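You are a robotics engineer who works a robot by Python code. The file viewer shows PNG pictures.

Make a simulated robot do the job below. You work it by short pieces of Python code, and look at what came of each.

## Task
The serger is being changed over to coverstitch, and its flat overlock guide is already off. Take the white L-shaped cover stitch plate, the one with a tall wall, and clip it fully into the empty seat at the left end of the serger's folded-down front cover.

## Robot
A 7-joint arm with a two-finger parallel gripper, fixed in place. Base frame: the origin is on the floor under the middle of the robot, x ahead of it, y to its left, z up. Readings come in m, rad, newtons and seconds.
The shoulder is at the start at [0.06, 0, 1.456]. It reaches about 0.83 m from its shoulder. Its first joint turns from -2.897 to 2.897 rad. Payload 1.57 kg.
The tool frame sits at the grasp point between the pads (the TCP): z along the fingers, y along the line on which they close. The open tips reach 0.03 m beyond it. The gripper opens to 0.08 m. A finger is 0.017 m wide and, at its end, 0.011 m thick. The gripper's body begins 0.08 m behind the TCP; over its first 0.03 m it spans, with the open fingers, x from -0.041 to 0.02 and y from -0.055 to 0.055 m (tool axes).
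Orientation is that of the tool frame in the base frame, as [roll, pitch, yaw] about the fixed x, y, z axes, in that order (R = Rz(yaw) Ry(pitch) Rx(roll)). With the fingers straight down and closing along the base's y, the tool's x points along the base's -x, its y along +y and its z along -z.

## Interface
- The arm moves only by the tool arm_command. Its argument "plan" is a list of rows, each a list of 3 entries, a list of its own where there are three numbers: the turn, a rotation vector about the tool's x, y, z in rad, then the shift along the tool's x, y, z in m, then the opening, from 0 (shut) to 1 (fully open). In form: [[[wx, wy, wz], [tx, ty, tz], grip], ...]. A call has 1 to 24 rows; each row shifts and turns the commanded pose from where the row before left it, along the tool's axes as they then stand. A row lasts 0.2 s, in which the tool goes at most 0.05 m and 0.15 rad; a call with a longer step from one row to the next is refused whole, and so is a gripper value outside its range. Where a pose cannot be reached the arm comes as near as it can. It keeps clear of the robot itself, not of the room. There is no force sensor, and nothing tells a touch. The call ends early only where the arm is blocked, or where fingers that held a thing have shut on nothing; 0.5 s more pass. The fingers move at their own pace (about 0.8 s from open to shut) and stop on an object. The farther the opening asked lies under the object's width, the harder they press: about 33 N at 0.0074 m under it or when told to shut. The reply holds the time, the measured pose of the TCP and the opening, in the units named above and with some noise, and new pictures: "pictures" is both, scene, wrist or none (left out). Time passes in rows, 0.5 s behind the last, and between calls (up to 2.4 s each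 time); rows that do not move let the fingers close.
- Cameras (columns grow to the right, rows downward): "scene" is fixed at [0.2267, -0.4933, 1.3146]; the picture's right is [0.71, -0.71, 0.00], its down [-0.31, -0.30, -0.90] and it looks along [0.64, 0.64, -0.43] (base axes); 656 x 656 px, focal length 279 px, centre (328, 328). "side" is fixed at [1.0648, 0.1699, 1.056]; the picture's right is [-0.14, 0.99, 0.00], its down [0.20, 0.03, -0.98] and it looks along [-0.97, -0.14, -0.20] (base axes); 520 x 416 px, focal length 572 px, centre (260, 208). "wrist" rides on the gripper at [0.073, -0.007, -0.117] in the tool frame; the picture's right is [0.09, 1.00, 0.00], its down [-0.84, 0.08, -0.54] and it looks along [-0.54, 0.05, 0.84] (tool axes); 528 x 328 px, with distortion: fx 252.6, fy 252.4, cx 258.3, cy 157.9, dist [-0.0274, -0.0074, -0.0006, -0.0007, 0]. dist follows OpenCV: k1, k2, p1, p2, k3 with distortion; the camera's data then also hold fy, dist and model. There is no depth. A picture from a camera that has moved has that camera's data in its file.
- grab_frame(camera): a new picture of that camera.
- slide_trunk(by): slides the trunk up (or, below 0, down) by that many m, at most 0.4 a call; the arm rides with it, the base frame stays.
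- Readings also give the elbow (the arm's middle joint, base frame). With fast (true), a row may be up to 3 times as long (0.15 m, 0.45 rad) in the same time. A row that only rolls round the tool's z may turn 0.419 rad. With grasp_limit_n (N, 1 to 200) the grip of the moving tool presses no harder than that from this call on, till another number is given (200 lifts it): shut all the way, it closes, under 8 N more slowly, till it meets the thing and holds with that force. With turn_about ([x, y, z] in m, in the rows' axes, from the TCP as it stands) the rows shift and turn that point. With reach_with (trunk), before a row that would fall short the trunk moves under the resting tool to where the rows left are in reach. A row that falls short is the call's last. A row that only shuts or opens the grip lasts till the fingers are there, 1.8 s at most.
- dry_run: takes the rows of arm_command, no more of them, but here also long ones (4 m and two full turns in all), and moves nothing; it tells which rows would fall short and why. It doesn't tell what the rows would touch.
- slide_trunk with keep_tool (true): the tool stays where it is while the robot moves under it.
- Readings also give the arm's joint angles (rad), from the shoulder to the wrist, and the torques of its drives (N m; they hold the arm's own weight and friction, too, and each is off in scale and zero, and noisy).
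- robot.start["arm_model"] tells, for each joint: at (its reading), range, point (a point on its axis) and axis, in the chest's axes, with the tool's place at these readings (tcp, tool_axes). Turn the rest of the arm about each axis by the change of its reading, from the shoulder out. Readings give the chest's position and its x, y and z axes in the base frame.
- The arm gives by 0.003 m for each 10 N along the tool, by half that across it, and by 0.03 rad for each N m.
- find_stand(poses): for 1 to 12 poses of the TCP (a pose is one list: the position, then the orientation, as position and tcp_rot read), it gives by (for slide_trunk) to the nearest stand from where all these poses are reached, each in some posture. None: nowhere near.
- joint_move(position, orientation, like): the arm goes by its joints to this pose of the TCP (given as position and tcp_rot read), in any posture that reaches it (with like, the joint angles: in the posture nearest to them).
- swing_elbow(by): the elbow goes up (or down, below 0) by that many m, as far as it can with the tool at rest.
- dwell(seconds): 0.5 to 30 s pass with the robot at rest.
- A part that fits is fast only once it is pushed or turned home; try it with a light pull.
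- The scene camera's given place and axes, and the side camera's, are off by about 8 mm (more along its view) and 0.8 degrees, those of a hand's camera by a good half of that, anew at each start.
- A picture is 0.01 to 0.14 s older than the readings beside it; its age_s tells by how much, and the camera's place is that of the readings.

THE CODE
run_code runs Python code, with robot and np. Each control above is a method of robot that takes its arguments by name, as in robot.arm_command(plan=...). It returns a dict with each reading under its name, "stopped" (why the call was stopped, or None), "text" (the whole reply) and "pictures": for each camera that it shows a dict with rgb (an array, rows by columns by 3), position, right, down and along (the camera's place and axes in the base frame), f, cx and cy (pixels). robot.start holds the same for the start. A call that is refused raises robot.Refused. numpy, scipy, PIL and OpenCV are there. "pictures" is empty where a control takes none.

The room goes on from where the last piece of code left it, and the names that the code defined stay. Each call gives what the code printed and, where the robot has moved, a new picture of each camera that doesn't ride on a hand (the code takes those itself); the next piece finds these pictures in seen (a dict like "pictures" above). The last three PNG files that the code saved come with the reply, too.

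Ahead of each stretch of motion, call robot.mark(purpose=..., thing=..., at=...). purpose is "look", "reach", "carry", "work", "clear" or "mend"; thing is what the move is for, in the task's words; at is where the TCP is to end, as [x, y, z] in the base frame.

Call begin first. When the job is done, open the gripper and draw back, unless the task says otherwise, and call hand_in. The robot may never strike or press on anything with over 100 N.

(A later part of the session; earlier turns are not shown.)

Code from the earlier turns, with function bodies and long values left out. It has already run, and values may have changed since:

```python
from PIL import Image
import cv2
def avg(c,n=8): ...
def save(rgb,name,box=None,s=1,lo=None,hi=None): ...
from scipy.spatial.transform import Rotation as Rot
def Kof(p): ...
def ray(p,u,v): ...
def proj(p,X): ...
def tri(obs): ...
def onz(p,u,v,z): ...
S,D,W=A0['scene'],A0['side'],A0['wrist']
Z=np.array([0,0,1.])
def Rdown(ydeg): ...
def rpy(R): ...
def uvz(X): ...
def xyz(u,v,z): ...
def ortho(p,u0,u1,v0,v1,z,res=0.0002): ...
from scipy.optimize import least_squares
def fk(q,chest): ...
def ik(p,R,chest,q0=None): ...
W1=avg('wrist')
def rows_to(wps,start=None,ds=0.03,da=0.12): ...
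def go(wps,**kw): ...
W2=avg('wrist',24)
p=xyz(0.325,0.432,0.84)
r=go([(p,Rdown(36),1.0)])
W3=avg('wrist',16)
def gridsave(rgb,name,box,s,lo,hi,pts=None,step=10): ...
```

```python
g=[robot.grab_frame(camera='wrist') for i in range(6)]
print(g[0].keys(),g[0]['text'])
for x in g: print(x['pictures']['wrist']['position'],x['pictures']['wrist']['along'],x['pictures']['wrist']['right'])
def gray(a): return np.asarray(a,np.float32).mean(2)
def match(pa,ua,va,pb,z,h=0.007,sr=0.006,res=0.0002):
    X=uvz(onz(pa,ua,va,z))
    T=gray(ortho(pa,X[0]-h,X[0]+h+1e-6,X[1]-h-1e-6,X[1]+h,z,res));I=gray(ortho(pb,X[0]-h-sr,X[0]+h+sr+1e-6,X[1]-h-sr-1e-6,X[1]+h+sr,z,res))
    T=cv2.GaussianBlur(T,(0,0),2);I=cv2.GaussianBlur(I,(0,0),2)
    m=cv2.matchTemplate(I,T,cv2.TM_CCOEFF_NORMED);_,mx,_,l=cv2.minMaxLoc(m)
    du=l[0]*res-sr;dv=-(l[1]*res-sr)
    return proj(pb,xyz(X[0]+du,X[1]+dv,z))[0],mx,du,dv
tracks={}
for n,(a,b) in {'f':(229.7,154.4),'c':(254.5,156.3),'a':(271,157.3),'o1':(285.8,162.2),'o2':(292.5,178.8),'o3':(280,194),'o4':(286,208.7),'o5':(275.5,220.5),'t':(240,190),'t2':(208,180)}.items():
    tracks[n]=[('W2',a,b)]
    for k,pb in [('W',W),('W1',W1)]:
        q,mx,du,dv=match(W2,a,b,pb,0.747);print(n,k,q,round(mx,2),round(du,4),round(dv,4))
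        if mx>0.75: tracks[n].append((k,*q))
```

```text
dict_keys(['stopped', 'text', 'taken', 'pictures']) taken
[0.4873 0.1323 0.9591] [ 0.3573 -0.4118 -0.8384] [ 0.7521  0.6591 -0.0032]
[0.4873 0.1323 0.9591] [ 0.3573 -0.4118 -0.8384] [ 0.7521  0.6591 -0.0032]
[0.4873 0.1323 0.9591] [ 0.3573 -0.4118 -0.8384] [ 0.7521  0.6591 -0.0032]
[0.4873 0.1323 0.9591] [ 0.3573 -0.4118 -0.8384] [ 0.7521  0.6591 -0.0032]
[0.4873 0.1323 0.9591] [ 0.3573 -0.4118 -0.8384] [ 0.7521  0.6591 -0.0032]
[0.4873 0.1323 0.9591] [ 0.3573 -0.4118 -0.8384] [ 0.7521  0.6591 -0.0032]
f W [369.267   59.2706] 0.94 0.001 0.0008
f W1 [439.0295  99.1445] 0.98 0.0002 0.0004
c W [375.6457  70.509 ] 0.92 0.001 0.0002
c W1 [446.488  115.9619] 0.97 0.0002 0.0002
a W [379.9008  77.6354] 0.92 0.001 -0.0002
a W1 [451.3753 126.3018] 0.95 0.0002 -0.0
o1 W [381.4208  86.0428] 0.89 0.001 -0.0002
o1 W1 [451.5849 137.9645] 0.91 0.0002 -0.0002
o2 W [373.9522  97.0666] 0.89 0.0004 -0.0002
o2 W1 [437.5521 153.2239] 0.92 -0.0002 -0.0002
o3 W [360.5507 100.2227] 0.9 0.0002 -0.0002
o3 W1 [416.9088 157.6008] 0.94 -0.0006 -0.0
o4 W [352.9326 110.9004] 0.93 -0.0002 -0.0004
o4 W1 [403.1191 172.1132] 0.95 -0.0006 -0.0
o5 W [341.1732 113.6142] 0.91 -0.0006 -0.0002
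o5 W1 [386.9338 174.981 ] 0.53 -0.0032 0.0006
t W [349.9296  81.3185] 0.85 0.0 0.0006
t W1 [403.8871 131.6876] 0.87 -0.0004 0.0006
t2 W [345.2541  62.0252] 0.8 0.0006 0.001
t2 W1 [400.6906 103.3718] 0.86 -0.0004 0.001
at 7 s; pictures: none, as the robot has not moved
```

```python
FR={'W':W,'W1':W1,'W2':W2,'W3':W3}
tracks.update({
'no':[('W',430.5,32.0),('W2',265.3,49.3)],
'ni':[('W',401.8,51.9),('W2',259.3,109.2),('W1',491.1,88.3)],
'pl':[('W',292.0,132.8),('W1',312.8,214.8),('W3',245.8,129.5)],
'pr':[('W',255.8,149.3),('W1',255.0,234.7),('W3',236.7,199.3)],
'tr':[('W',273.8,161.8),('W1',280.8,235.5),('W3',307.3,171.5)],
'ctl':[('W',381.3,18.3),('W1',479,38)],
'ctr':[('W',296.5,83),('W3',161.5,57.5)],
})
tracks['o5']=[t for t in tracks['o5'] if t[0]!='W1']
def camR(p):
    M=np.stack([p['right'],p['down'],p['along']],1);u,s,vt=np.linalg.svd(M);return u@vt
Rm=Rot.from_euler('xyz',r['tcp_rot']).as_matrix()
HE_R=Rm.T@camR(W3);HE_t=Rm.T@(W3['position']-np.array(r['position']));print(HE_t,HE_R.T)
HE_t=np.array([0.0732,-0.0072,-0.1172])
def mk(p,R,t):
    q=dict(p);q['position']=t;q['right'],q['down'],q['along']=R.T;return q
def corr(p,x,e=np.zeros(6)):
    R=camR(p);return mk(p,Rot.from_rotvec(e[3:]).as_matrix()@R@Rot.from_rotvec(x[3:6]).as_matrix(),p['position']+R@x[:3]+e[:3])
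TOOLCAM=mk(W3,HE_R,HE_t)
tips=[([0.0085,-0.04,0.03],(186.3,106.6)),([-0.0085,-0.04,0.03],(188,130.5)),([0.0085,0.04,0.03],(319,118)),([-0.0085,0.04,0.03],(313.8,140.3))]
print([proj(TOOLCAM,np.array(a))[0]-b for a,b in tips])
def BA(usetips=True):
    names=list(tracks);fn=list(FR)
    X0=np.array([tri([(FR[k],a,b) for k,a,b in tracks[n]])[0] for n in names])
    def f(x):
        e=x[6:6+6*len(fn)].reshape(-1,6);X=x[6+6*len(fn):].reshape(-1,3)
        C={k:corr(FR[k],x,e[i]) for i,k in enumerate(fn)}
        res=[x[:3]/0.003,x[3:6]/0.005,e[:,:3].ravel()/0.0004,e[:,3:].ravel()/0.001]
        for i,n in enumerate(names):
            for k,a,b in tracks[n]: res.append((proj(C[k],X[i])[0]-[a,b])/0.3)
        if usetips:
            T=corr(TOOLCAM,x)
            for a,b in tips: res.append((proj(T,np.array(a))[0]-b)/0.7)
        return np.concatenate(res)
    s=least_squares(f,np.r_[np.zeros(6+6*len(fn)),X0.ravel()],loss='soft_l1',x_scale=0.001)
    x=s.x;print('he',x[:6],'rms',np.sqrt(np.mean(s.fun**2)),'tips',s.fun[-8:]*0.7)
    cov=np.linalg.inv(s.jac.T@s.jac);print('sd',np.sqrt(np.diag(cov))[:6])
    e=x[6:6+6*len(fn)].reshape(-1,6);print(e)
    X=dict(zip(names,x[6+6*len(fn):].reshape(-1,3)))
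    for n in names: print(n,uvz(X[n]))
    return x[:6],{k:corr(FR[k],x,e[i]) for i,k in enumerate(fn)},X
HX,C,PX=BA(False)
HX,C,PX=BA(True)
```

```text
[ 0.074  -0.0073 -0.1181] [[ 0.0893  0.996  -0.0007]
 [-0.837   0.0747 -0.5421]
 [-0.5398  0.049   0.8403]]
[array([10.09  ,  6.2327]), array([9.4697, 6.3768]), array([3.6729, 5.2982]), array([3.1976, 5.9181])]
he [ 0.0028  0.0049  0.002   0.0032  0.0014 -0.    ] rms 0.4805570409894281 tips [-0.0798  0.544   0.0524 -0.2568 -0.871   0.9427 -0.0805 -0.3703]
sd [0.0015 0.003  0.0038 0.0034 0.0035 0.0035]
[[-0.0001 -0.0001 -0.     -0.0003  0.0001  0.0004]
 [ 0.0001  0.0002  0.0002  0.0006 -0.0003  0.    ]
 [-0.     -0.     -0.0004  0.0001  0.0004 -0.0002]
 [ 0.     -0.0001  0.0001 -0.      0.     -0.0002]]
f [0.1788 0.4215 0.7514]
c [0.1787 0.444  0.7514]
a [0.1784 0.459  0.7513]
o1 [0.1825 0.4733 0.7513]
o2 [0.2008 0.4825 0.7514]
o3 [0.2209 0.4732 0.7515]
o4 [0.2405 0.4823 0.7514]
o5 [0.2589 0.4735 0.7515]
t [0.2195 0.433  0.7516]
t2 [0.2099 0.4015 0.7516]
no [0.0875 0.4443 0.7506]
ni [0.1338 0.4442 0.7501]
pl [0.3366 0.4261 0.7987]
pr [0.4014 0.4123 0.7985]
tr [0.413  0.4807 0.7483]
ctl [0.1469 0.3724 0.7787]
ctr [0.2874 0.3716 0.7784]
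he [ 0.0042  0.0031  0.0073  0.0023 -0.0007 -0.0001] rms 0.5622650551488982 tips [ 0.3306 -0.5345  0.2982  1.085   0.034  -0.8373 -0.4674  1.1718]
sd [0.0006 0.0007 0.0009 0.0031 0.003  0.0027]
[[-0.0001 -0.0001 -0.0001 -0.0005  0.0002  0.0004]
 [ 0.0002  0.      0.0005  0.0004 -0.0006 -0.0002]
 [ 0.      0.     -0.0003  0.0002  0.0002 -0.0001]
 [-0.0001  0.0001 -0.      0.0001  0.0002 -0.0002]]
f [0.1798 0.4227 0.7469]
c [0.1798 0.4451 0.7468]
a [0.1795 0.4601 0.7468]
o1 [0.1836 0.4743 0.7467]
o2 [0.2018 0.4835 0.7469]
o3 [0.2218 0.4741 0.747 ]
o4 [0.2414 0.4832 0.7469]
o5 [0.2597 0.4745 0.7471]
t [0.2204 0.434  0.7471]
t2 [0.2108 0.4027 0.7472]
no [0.0889 0.4455 0.7459]
ni [0.135  0.4454 0.7454]
pl [0.337  0.4271 0.7945]
pr [0.4016 0.4133 0.7943]
tr [0.413  0.481  0.7446]
ctl [0.148  0.3738 0.774 ]
ctr [0.2884 0.3729 0.7741]
at 7 s; pictures: none, as the robot has not moved
```

```python
a=PX['pr']-PX['pl'];a[2]=0;PA=a/np.linalg.norm(a);PB=np.cross(Z,PA);PO=PX['pl'].copy();PO[2]=0
def abz(X): return np.array([(X-PO)@PA,(X-PO)@PB,X[2]])
print('ydeg',np.degrees(np.arctan2(PB[1],PB[0])))
for n,o in [('botR',[('W',255.8,134.5),('W1',255.2,201)]),('botL',[('W1',294.5,184.3),('W3',247,116.5)]),('ledge',[('W',290,123.3),('W1',308.3,191.8),('W3',248,111)]),('tl',[('W',293.6,153.7),('W1',310.5,224)]),('thread',[('W1',227,245.5),('W3',280,220),('W',236,173)])]:
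    X,e=tri([(C[k],a,b) for k,a,b in o]);print(n,abz(X),e)
for n,(a,b) in {'base L end':(289.3,123.3),'base L start':(249,118),'tongue L0':(290,131),'tongue L1':(314,133.3),'tR0':(281,168.7),'tR1':(307.3,171.5),'tR inner':(300,168),'line L':(287,136),'line R':(281,160),'tab0':(285,161.3),'tab1':(301,163),'gusR end':(278,167.8),'gusR in':(262,165.5)}.items():
    print(n,[abz(onz(C['W3'],a,b,z))*1000 for z in (0.738,0.741,0.7446)])
for n,(a,b) in {'lw front':(327,60),'lw out':(338,58.6),'lw in':(338,62),'rib1':(322.5,69),'rib1e':(354,72),'rib2':(313.5,110),'rib2e':(343,112.5),'rw front':(310.5,118.5),'edge1':(357.5,70),'edge2':(344,120),'rw back':(348,121.5)}.items():
    print(n,[uvz(onz(C['W2'],a,b,z))*1000 for z in (0.7465,0.751)])
for n,(a,b) in {'lw front':(440.7,56.3),'lw top f':(441.8,58),'lw top b':(445.5,68),'lw in':(441.5,66),'rib1':(434,60),'rib1e':(438,70),'rw front':(411,75.2),'edge1':(441,72),'edge2':(421,85.5)}.items():
    print(n,[uvz(onz(C['W'],a,b,z))*1000 for z in (0.7465,0.751)])
```

```text
ydeg 32.947556812716165
botR [0.0669 0.0008 0.7396] [array([0.1, 0. ]), array([-0.1, -0. ])]
botL [0.0134 0.     0.739 ] [array([-0.4,  0.4]), array([-0.1, -0.8])]
ledge [-0.0005 -0.      0.76  ] [array([0.2, 0.1]), array([-0.6,  0.2]), array([-0.2, -0.6])]
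tl [0.021  0.0717 0.7398] [array([ 0.3, -0.1]), array([-0.5,  0.1])]
thread [0.1425 0.0571 0.7406] [array([0. , 0.1]), array([1. , 1.1]), array([-0., -1.])]
base L end [array([ 15.668 ,  40.3308, 738.    ]), array([ 14.3356,  39.742 , 741.    ]), array([ 12.7367,  39.0355, 744.6   ])]
base L start [array([ 15.8429,   2.2349, 738.    ]), array([ 14.5081,   2.1735, 741.    ]), array([ 12.9063,   2.1   , 744.6   ])]
tongue L0 [array([ 23.4716,  42.6764, 738.    ]), array([ 22.0311,  42.0552, 741.    ]), array([ 20.3026,  41.3097, 744.6   ])]
tongue L1 [array([ 22.5014,  66.0514, 738.    ]), array([ 21.0743,  65.1066, 741.    ]), array([ 19.3619,  63.9727, 744.6   ])]
tR0 [array([ 68.1237,  42.6331, 738.    ]), array([ 66.0651,  42.0125, 741.    ]), array([ 63.5946,  41.2677, 744.6   ])]
tR1 [array([ 67.6368,  70.9068, 738.    ]), array([ 65.5849,  69.8947, 741.    ]), array([ 63.1226,  68.6802, 744.6   ])]
tR inner [array([ 64.3338,  62.1903, 738.    ]), array([ 62.3276,  61.2989, 741.    ]), array([ 59.9202,  60.2292, 744.6   ])]
line L [array([ 29.1821,  40.9391, 738.    ]), array([ 27.6625,  40.3419, 741.    ]), array([ 25.8391,  39.6253, 744.6   ])]
line R [array([ 57.3619,  40.529 , 738.    ]), array([ 55.4522,  39.9375, 741.    ]), array([ 53.1606,  39.2277, 744.6   ])]
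tab0 [array([ 58.3375,  44.9167, 738.    ]), array([ 56.4143,  44.2644, 741.    ]), array([ 54.1065,  43.4817, 744.6   ])]
tab1 [array([ 57.997 ,  61.7417, 738.    ]), array([ 56.0785,  60.8565, 741.    ]), array([ 53.7763,  59.7942, 744.6   ])]
gusR end [array([ 67.4463,  39.2992, 738.    ]), array([ 65.397 ,  38.7247, 741.    ]), array([ 62.9379,  38.0354, 744.6   ])]
gusR in [array([ 66.9986,  22.2633, 738.    ]), array([ 64.9555,  21.9247, 741.    ]), array([ 62.5038,  21.5184, 744.6   ])]
lw front [array([ 91.7816, 491.1383, 746.5   ]), array([ 90.9795, 489.9135, 751.    ])]
lw out [array([ 90.0257, 498.9393, 746.5   ]), array([ 89.2644, 497.5331, 751.    ])]
lw in [array([ 92.3729, 499.544 , 746.5   ]), array([ 91.5569, 498.1237, 751.    ])]
rib1 [array([ 98.4325, 489.2732, 746.5   ]), array([ 97.4758, 488.0917, 751.    ])]
rib1e [array([ 98.2671, 513.396 , 746.5   ]), array([ 97.3141, 511.6537, 751.    ])]
rib2 [array([131.0784, 489.2219, 746.5   ]), array([129.3627, 488.0416, 751.    ])]
rib2e [array([130.9148, 513.7744, 746.5   ]), array([129.203 , 512.0233, 751.    ])]
rw front [array([138.6827, 488.2822, 746.5   ]), array([136.7903, 487.1237, 751.    ])]
edge1 [array([ 96.5681, 515.5992, 746.5   ]), array([ 95.6546, 513.8058, 751.    ])]
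edge2 [array([137.3657, 516.3962, 746.5   ]), array([135.5039, 514.5842, 751.    ])]
rw back [array([138.3782, 520.1118, 746.5   ]), array([136.4928, 518.2134, 751.    ])]
lw front [array([ 89.1382, 490.1561, 746.5   ]), array([ 91.0262, 487.5317, 751.    ])]
lw top f [array([ 88.6263, 493.8299, 746.5   ]), array([ 90.5199, 491.1652, 751.    ])]
lw top b [array([ 89.1274, 513.1085, 746.5   ]), array([ 91.0155, 510.2324, 751.    ])]
lw in [array([ 93.2581, 505.8234, 746.5   ]), array([ 95.1009, 503.0272, 751.    ])]
rib1 [array([ 99.6413, 488.9482, 746.5   ]), array([101.414 , 486.3371, 751.    ])]
rib1e [array([ 99.9837, 508.4834, 746.5   ]), array([101.7527, 505.658 , 751.    ])]
rw front [array([137.9917, 488.5732, 746.5   ]), array([139.3439, 485.9662, 751.    ])]
edge1 [array([ 97.1714, 514.7886, 746.5   ]), array([ 98.9712, 511.894 , 751.    ])]
edge2 [array([131.4176, 515.533 , 746.5   ]), array([132.8419, 512.6303, 751.    ])]
at 7 s; pictures: none, as the robot has not moved
```

```python
def pl(a,b,z): return PO+a*PA+b*PB+z*Z
RG=Rdown(32.95)
robot.mark(purpose="reach",thing="cover stitch plate",at=pl(0.0435,0,0.781).tolist())
r=go([(pl(0.025,-0.0005,0.826),Rdown(33.5),0.7,0.022),(pl(0.043,-0.001,0.802),RG,0.4,0.016)])
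W4=avg('wrist',16);r4=r
C4=corr(W4,HX)
def plate_lines(f):
    zb=0.741
    L=[[(0,0,0.7945),(0.066,0,0.7945)],[(0.014,0,zb),(0.014,0.04,zb),(0.0215,0.04,zb),(0.0215,0.07,zb),(0.0655,0.07,zb),(0.0655,0,zb)],[(0,0,0.7945),(0,0,0.76)]]
    return [np.array([f(*p) for p in l]) for l in L]
gridsave(W4['rgb'],'a.png',(200,60,360,200),7,40,170)
gridsave(W4['rgb'],'b.png',(200,60,360,200),7,40,170,[proj(C4,l) for l in plate_lines(pl)])
```

```text
clock: 7.8
position: [0.5623, 0.0262, 0.803]
tcp_rot: [-3.141, -0.004, 2.15]
gripper_width: 0.0316
joint angles: [0.066, 0.653, -0.236, 0.941, 0.145, -1.583, 1.115]
joint torques: [0.55, 12.01, 0.22, 5.42, -0.08, 0.01, -0.02]
elbow: [0.2637, -0.0063, 1.0553]
joints allow a turn about the tool's z of: [2.094, -4.363]
trunk travel left (down, up): [-0.651, 0.339]
chest position: [0.0005, 0.0001, 1.275]
chest axes: [[1.0, 0.0, 0.0], [0.0, 1.0, 0.0], [0.0, 0.0, 1.0]]
rows 4 uvz [0.3791 0.4161 0.803 ] err uvz mm [ 0.2538 -1.0518  1.    ] rot err uvz [0.0002 0.004  0.0041]
at 8 s; pictures: scene, side, a.png, b.png
```

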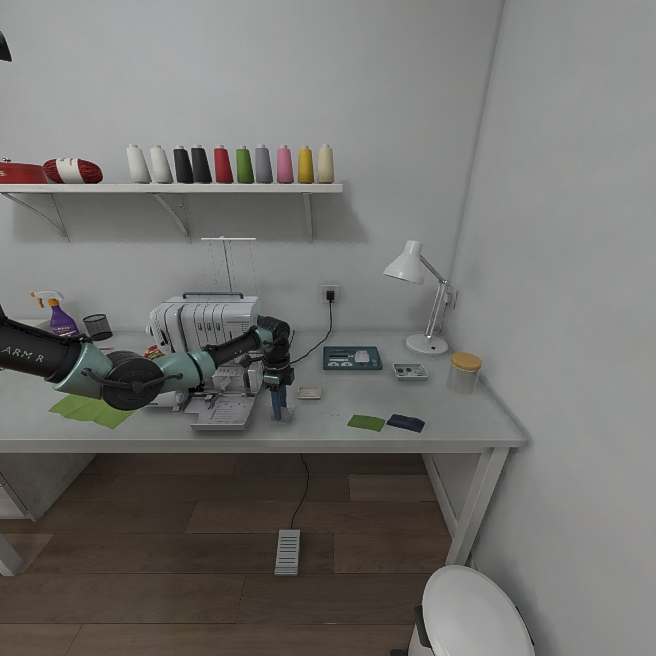

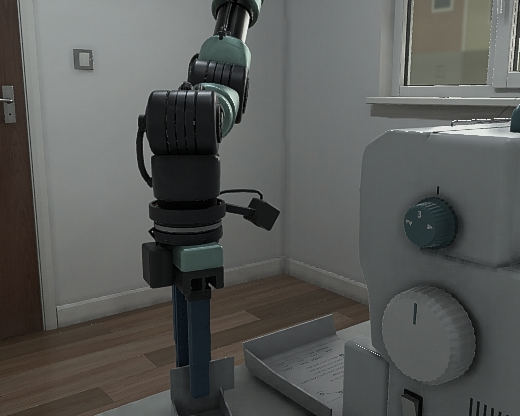

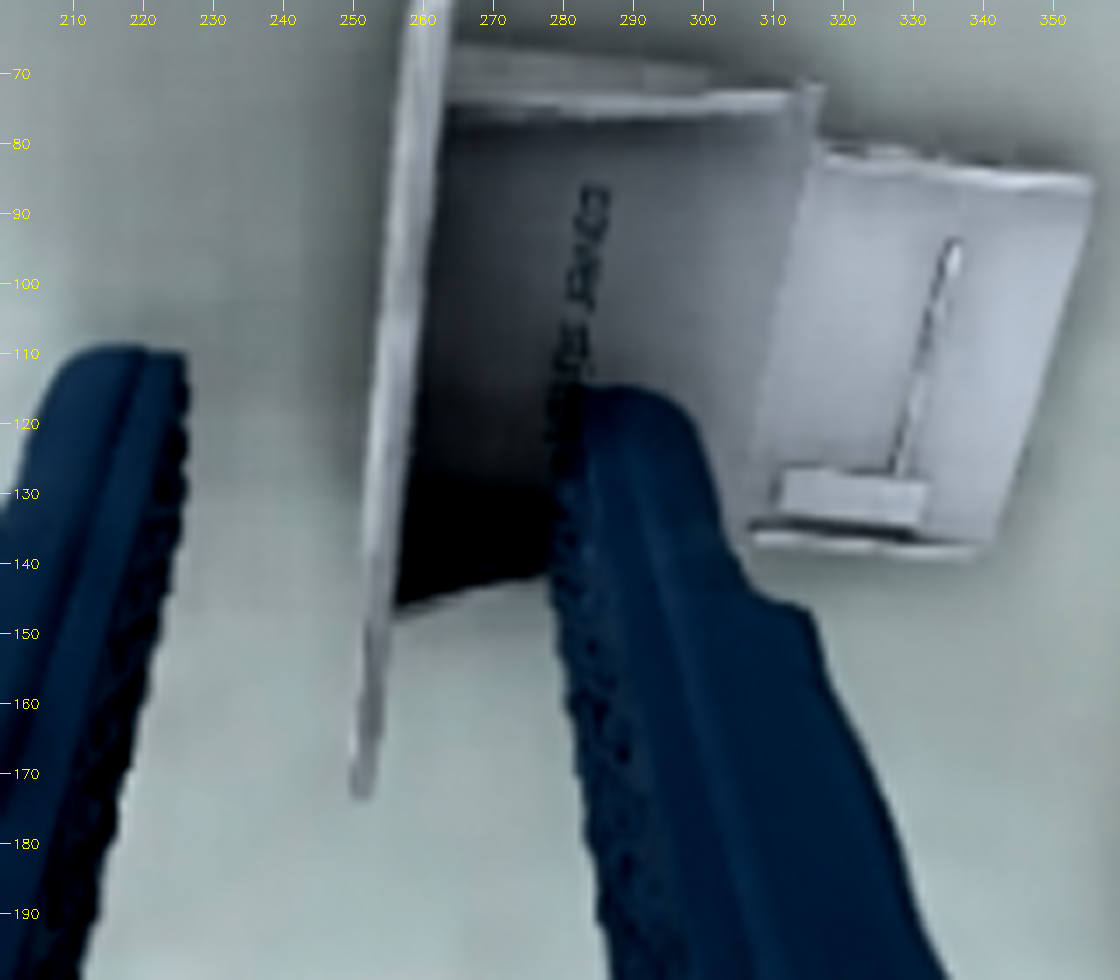

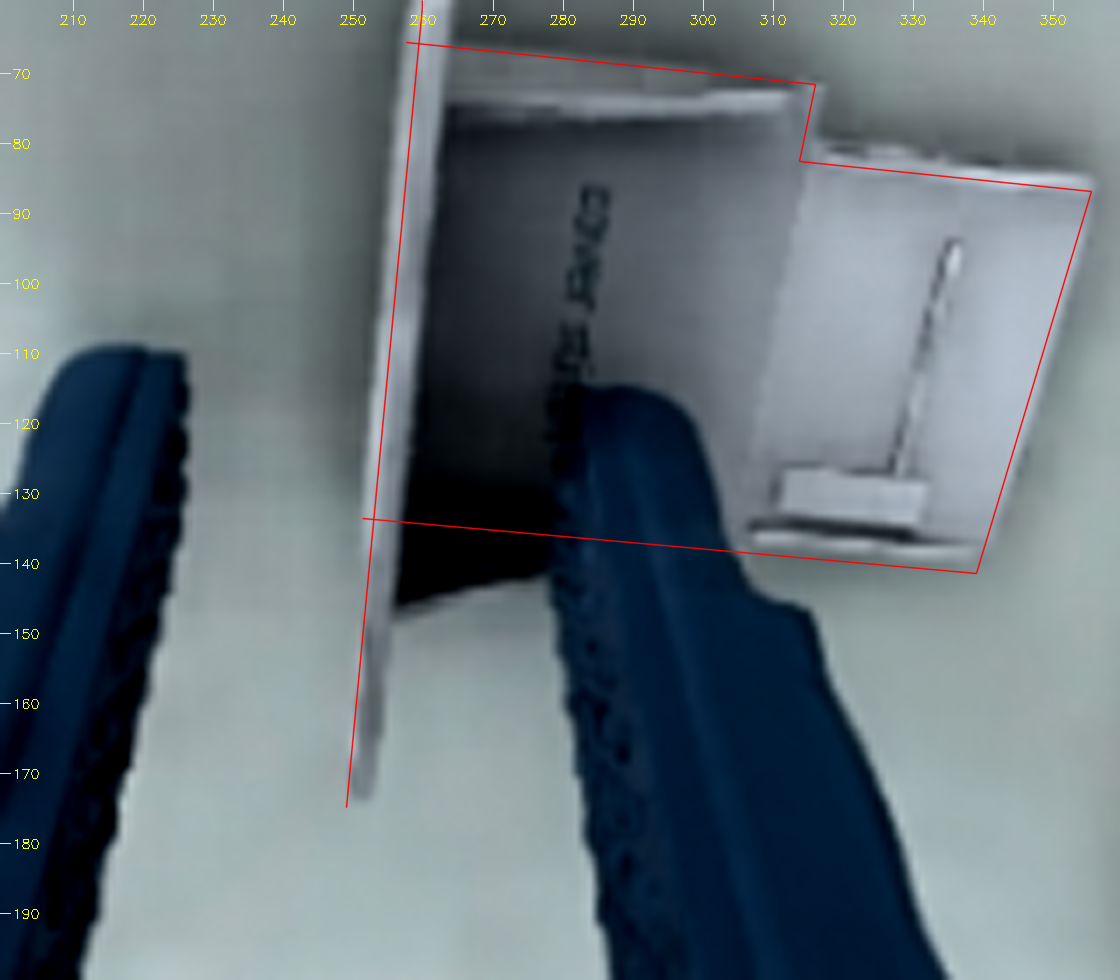

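```python
for n,o in [('tR0',[(281,168.2),(306.5,136.5)]),('tR1',[(307.3,171),(340,139)]),('tab0',[(285,161.3),(311.5,126.8)]),('tab1',[(301,163),(332.3,128.3)]),('baseL',[(289.3,123.3),(317.3,71.8)]),('tL0',[(290,131.8),(317.5,82.3)]),('pr',[(236.7,199.3),(251,173.7)])]:
    X,e=tri([(C['W3'],*o[0]),(C4,*o[1])]);print(n,abz(X),e)
pg=pl(0.0425,0.0012,0.780)
robot.mark(purpose="reach",thing="cover stitch plate",at=pg.tolist())
r=go([(pg,RG,0.25,0.012),(pg,RG,0.25),(pg,RG,0.0)])
W5=avg('wrist',16);r5=r;C5=corr(W5,HX)
print(abz(np.array(r['position'])))
gridsave(W5['rgb'],'a.png',(210,60,390,200),6,40,170)
gridsave(W5['rgb'],'b.png',(210,60,390,200),6,40,170,[proj(C5,l) for l in plate_lines(pl)])
```

```text
tR0 [0.0579 0.04   0.7524] [array([0.4, 0.2]), array([-0.5, -0.3])]
tR1 [0.0591 0.0668 0.7495] [array([-0., -0.]), array([0., 0.])]
tab0 [0.051  0.0428 0.7497] [array([0.4, 0.2]), array([-0.5, -0.3])]
tab1 [0.0511 0.0587 0.749 ] [array([0.2, 0.1]), array([-0.3, -0.2])]
baseL [0.0133 0.0398 0.7437] [array([0.5, 0.3]), array([-0.8, -0.3])]
tL0 [0.0191 0.0406 0.7488] [array([0., 0.]), array([-0., -0.])]
pr [0.0606 0.0005 0.8005] [array([0.7, 0.2]), array([-1. , -0.2])]
clock: 9.1
position: [0.5659, 0.0294, 0.7804]
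tcp_rot: [-3.139, 0.002, 2.145]
gripper_width: 0.0013
joint angles: [0.047, 0.672, -0.234, 0.829, 0.143, -1.489, 1.121]
joint torques: [0.32, 13.2, 0.24, 5.01, -0.01, 0.05, -0.06]
elbow: [0.2721, -0.0028, 1.0604]
joints allow a turn about the tool's z of: [1.92, -4.363]
trunk travel left (down, up): [-0.651, 0.339]
chest position: [0.0006, 0.0001, 1.275]
chest axes: [[1.0, 0.0, -0.0001], [0.0, 1.0, 0.0], [0.0001, 0.0, 1.0]]
rows 4 uvz [0.3794 0.4209 0.7804] err uvz mm [0.5662 1.5006 0.4   ] rot err uvz [-0.003  -0.0014 -0.0009]
[0.0427 0.0028 0.7804]
at 9 s; pictures: scene, side, a.png, b.png
```

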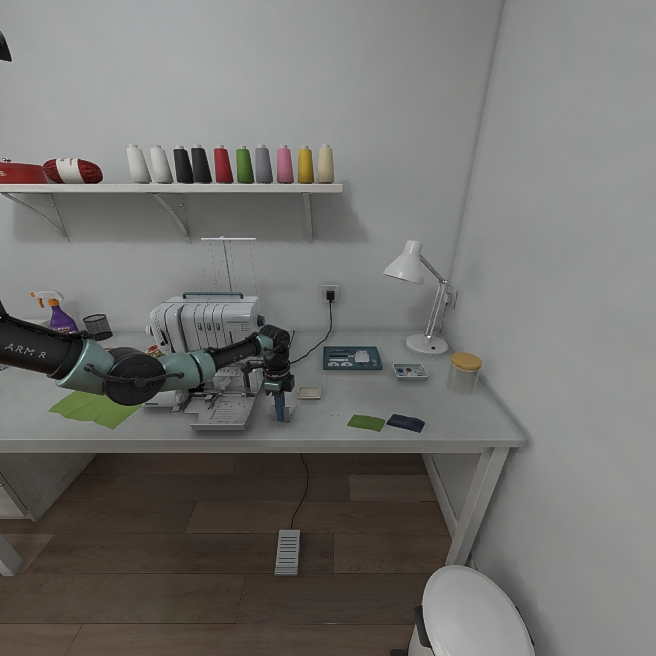

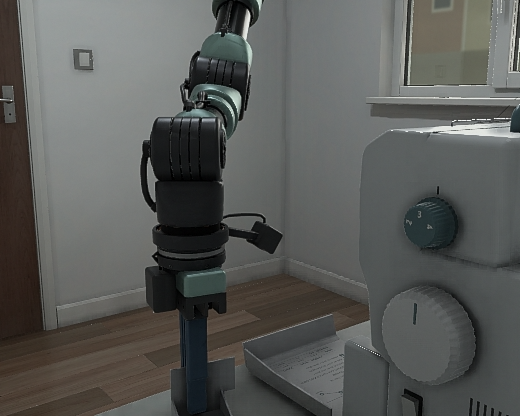

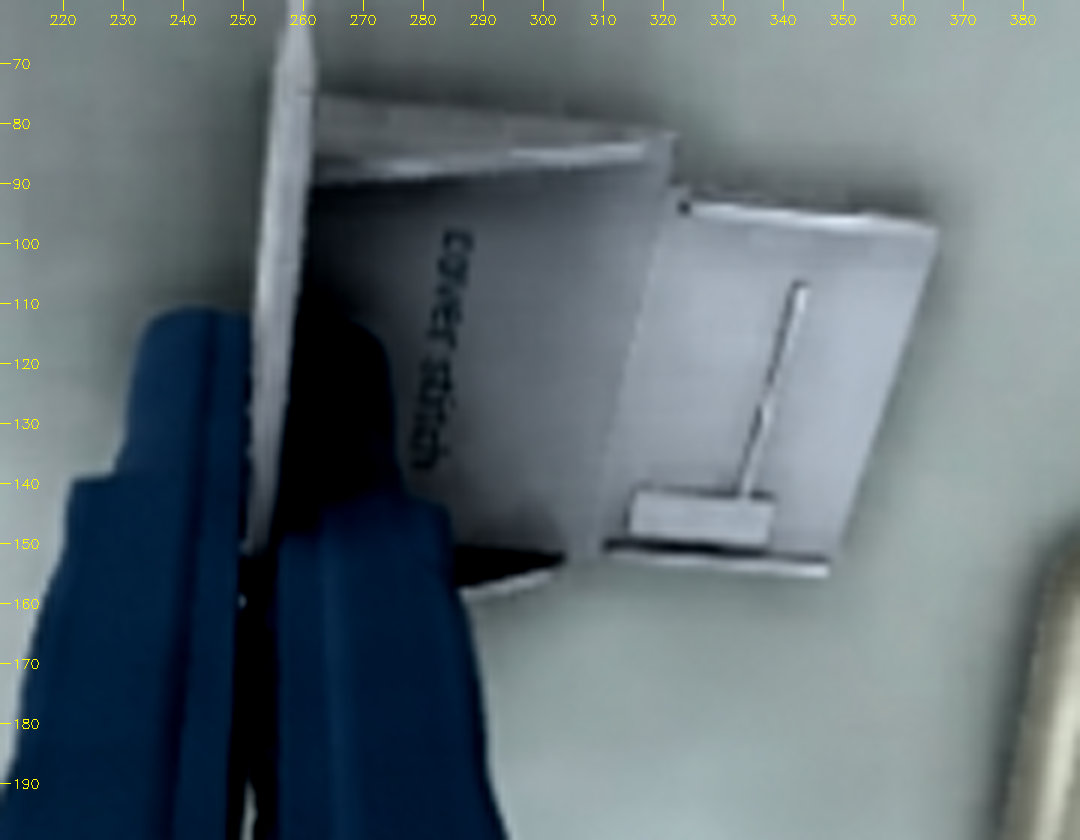

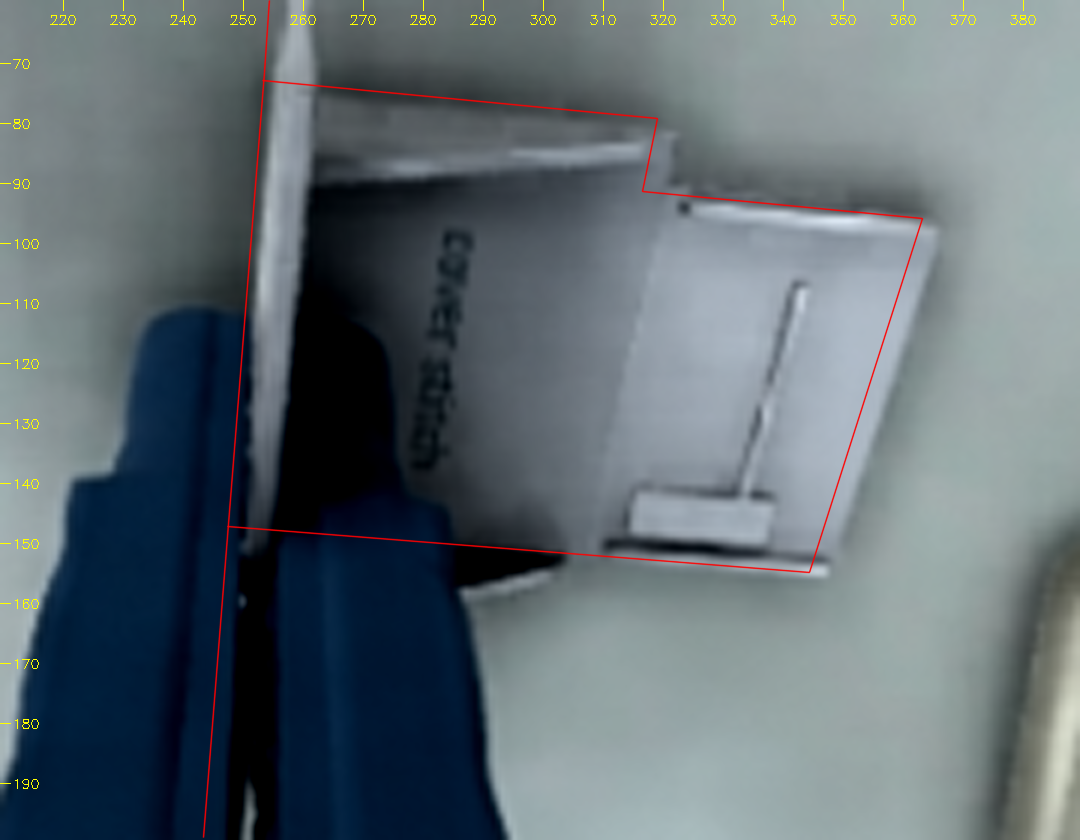

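```python
RS=Rdown(45)
ph=xyz(0.115,0.410,0.795)
robot.mark(purpose="carry",thing="cover stitch plate",at=ph.tolist())
r=go([(pg+Z*0.03,RG,0.0,0.015),(xyz(0.36,0.417,0.838),Rdown(34),0.0,0.02),(xyz(0.15,0.405,0.84),Rdown(44),0.0,0.03),(xyz(0.117,0.406,0.828),RS,0.0,0.018),(ph,RS,0.0,0.012)])
W6=avg('wrist',16);r6=r;C6=corr(W6,HX)
save(W6['rgb'],'a.png',None,2.5)
def seat_lines():
    z=0.7465
    L=[[(0.135,0.4455,z),(0.0889,0.4455,z),(0.0889,0.5158,z),(0.138,0.5158,z),(0.138,0.4885,z)],[(0.092,0.49,z),(0.092,0.5158,z)],[(0.0985,0.489,z),(0.0985,0.5135,z)],[(0.131,0.489,z),(0.131,0.5135,z)]]
    return [np.array([xyz(*p) for p in l]) for l in L]
gridsave(W6['rgb'],'b.png',(270,30,450,200),6,40,170)
gridsave(W6['rgb'],'c.png',(270,30,450,200),6,40,170,[proj(C6,l) for l in seat_lines()])
```

```text
clock: 12.9
position: [0.3715, 0.2102, 0.796]
tcp_rot: [-3.138, 0.0, 2.357]
gripper_width: 0.0012
joint angles: [-0.19, 0.169, -0.461, 1.639, 0.075, -1.792, 1.445]
joint torques: [0.34, 6.9, 0.01, 5.65, -0.04, 0.11, -0.05]
elbow: [0.1328, 0.0291, 0.9838]
joints allow a turn about the tool's z of: [1.571, -5.411]
trunk travel left (down, up): [-0.651, 0.339]
chest position: [0.0006, 0.0001, 1.2747]
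chest axes: [[1.0, 0.0, -0.0001], [0.0, 1.0, 0.0], [0.0001, 0.0, 1.0]]
rows 17 uvz [0.1141 0.4113 0.796 ] err uvz mm [-0.9426  1.3279  1.    ] rot err uvz [-0.0036 -0.      0.0008]
at 13 s; pictures: scene, side, a.png, b.png, c.png
```

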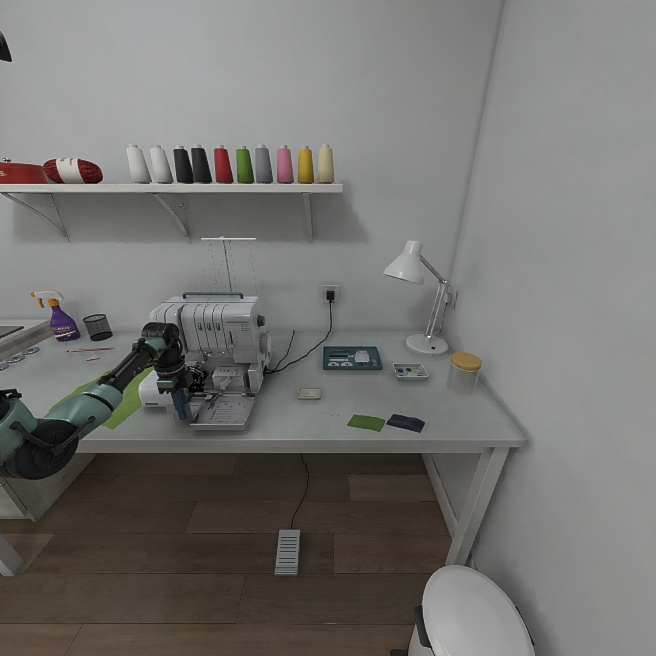

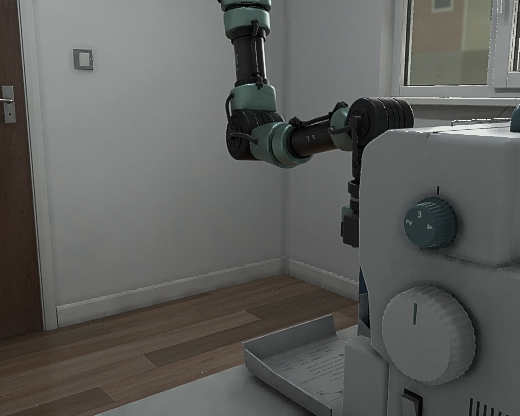

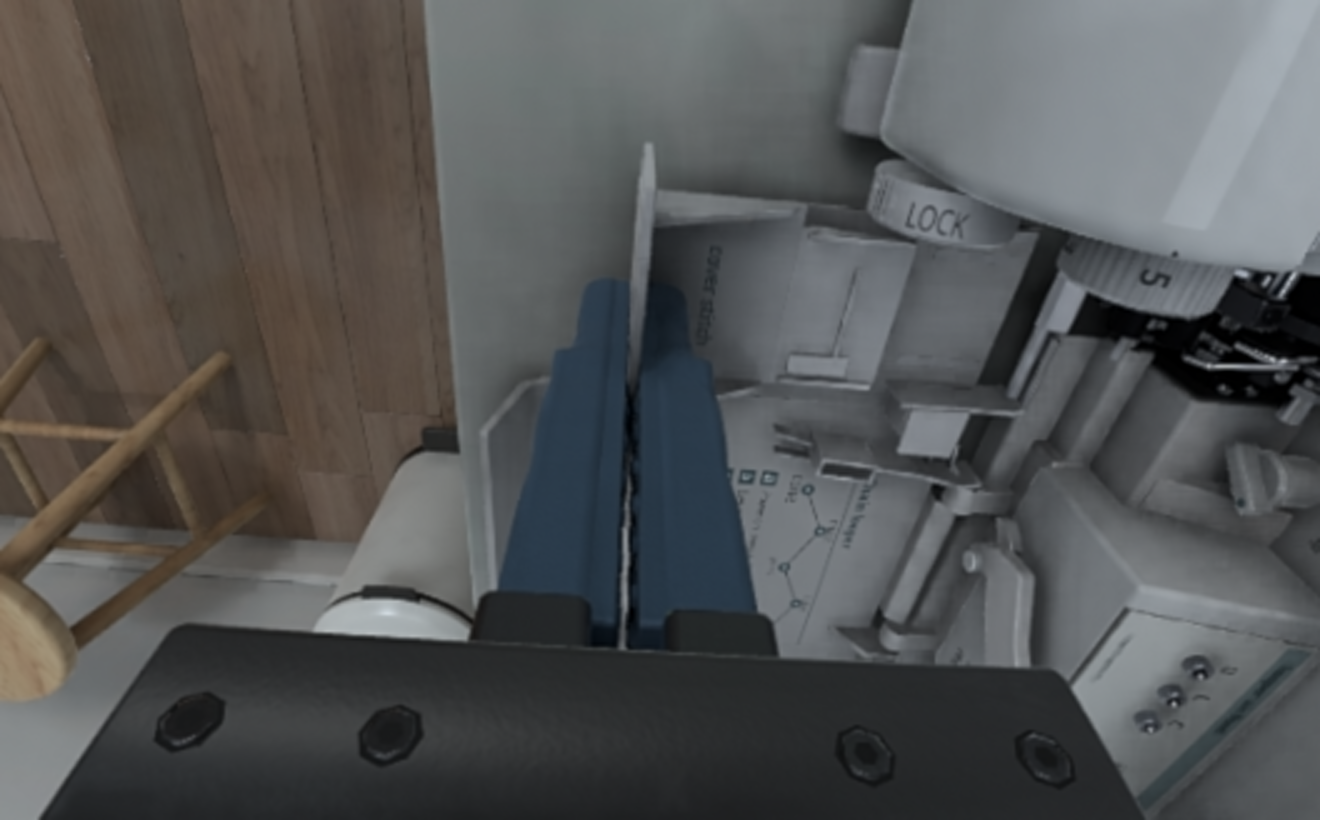

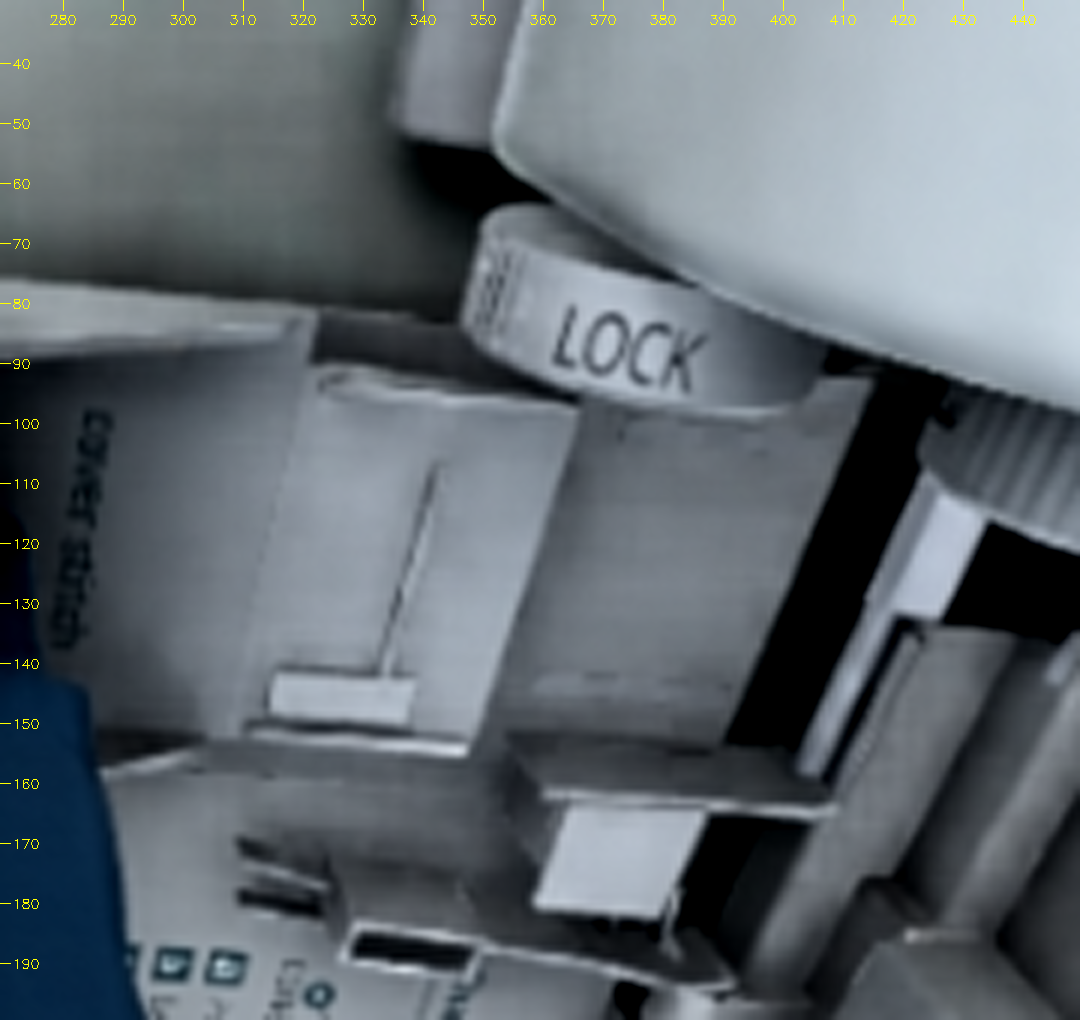

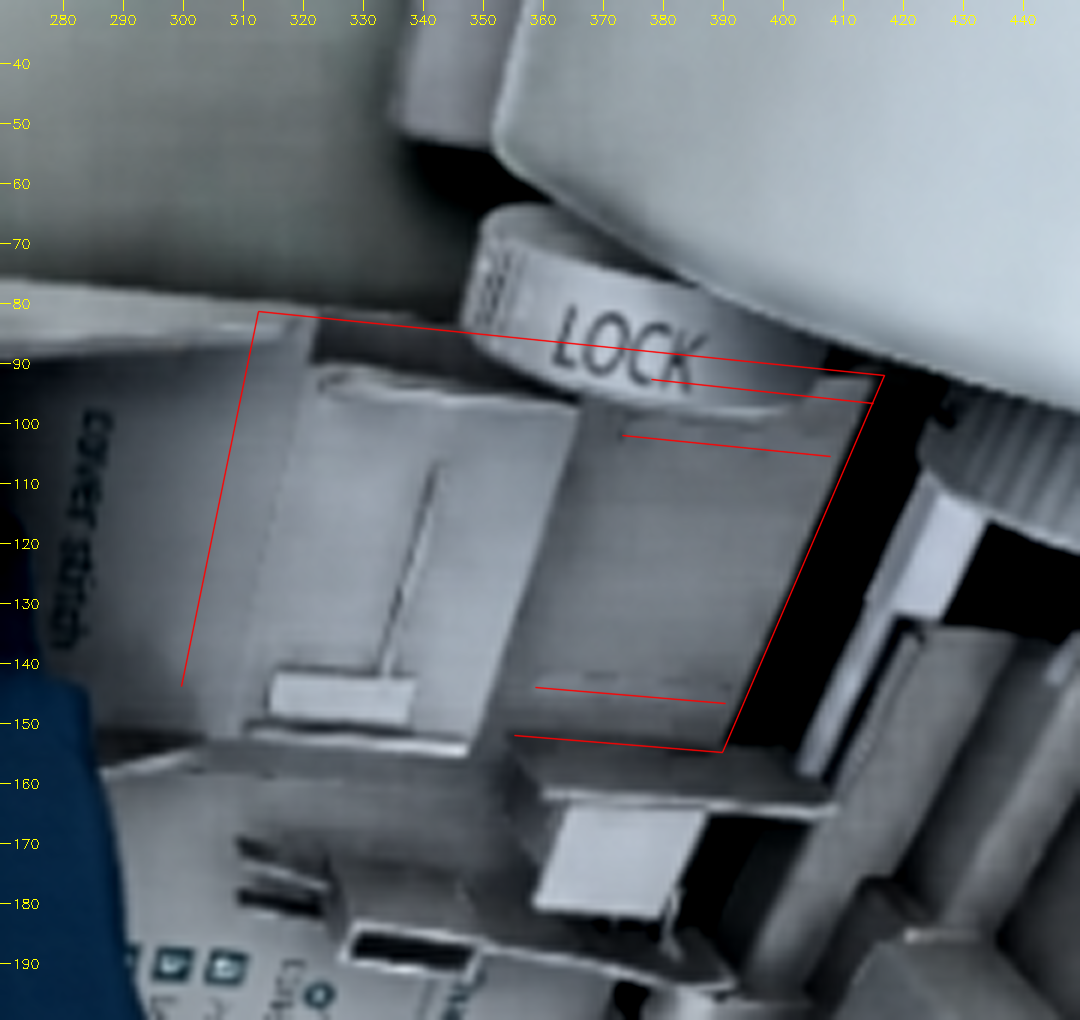

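```python
FR['W6']=W6;FR['W4']=W4;FR['W5']=W5
for n in ['a','o1','o2','o3','o4']:
    k,a,b=tracks[n][0]
    q,mx,du,dv=match(C['W2'],a,b,C6,0.7468,h=0.0045,sr=0.004);print(n,q,mx,du,dv)
    if mx>0.8: tracks[n].append(('W6',*q))
save(W4['rgb'],'a.png',None,2.5,30,170)
save(W5['rgb'],'b.png',None,2.5,30,170)
gridsave(W6['rgb'],'c.png',(300,70,420,175),10,50,150)
```

```text
a [307.1462 190.732 ] 0.9469307661056519 -0.0012000000000000001 -0.0004000000000000002
o1 [322.5868 195.4121] 0.9344205260276794 -0.0013999999999999998 -0.0005999999999999998
o2 [328.1663 211.58  ] 0.843071460723877 -0.0018 -0.0005999999999999998
o3 [313.1865 226.6485] 0.9765644669532776 -0.0018 -0.0004000000000000002
o4 [317.8337 241.1486] 0.9722373485565186 -0.0015999999999999999 -0.0005999999999999998
at 13 s; pictures: a.png, b.png, c.png
```

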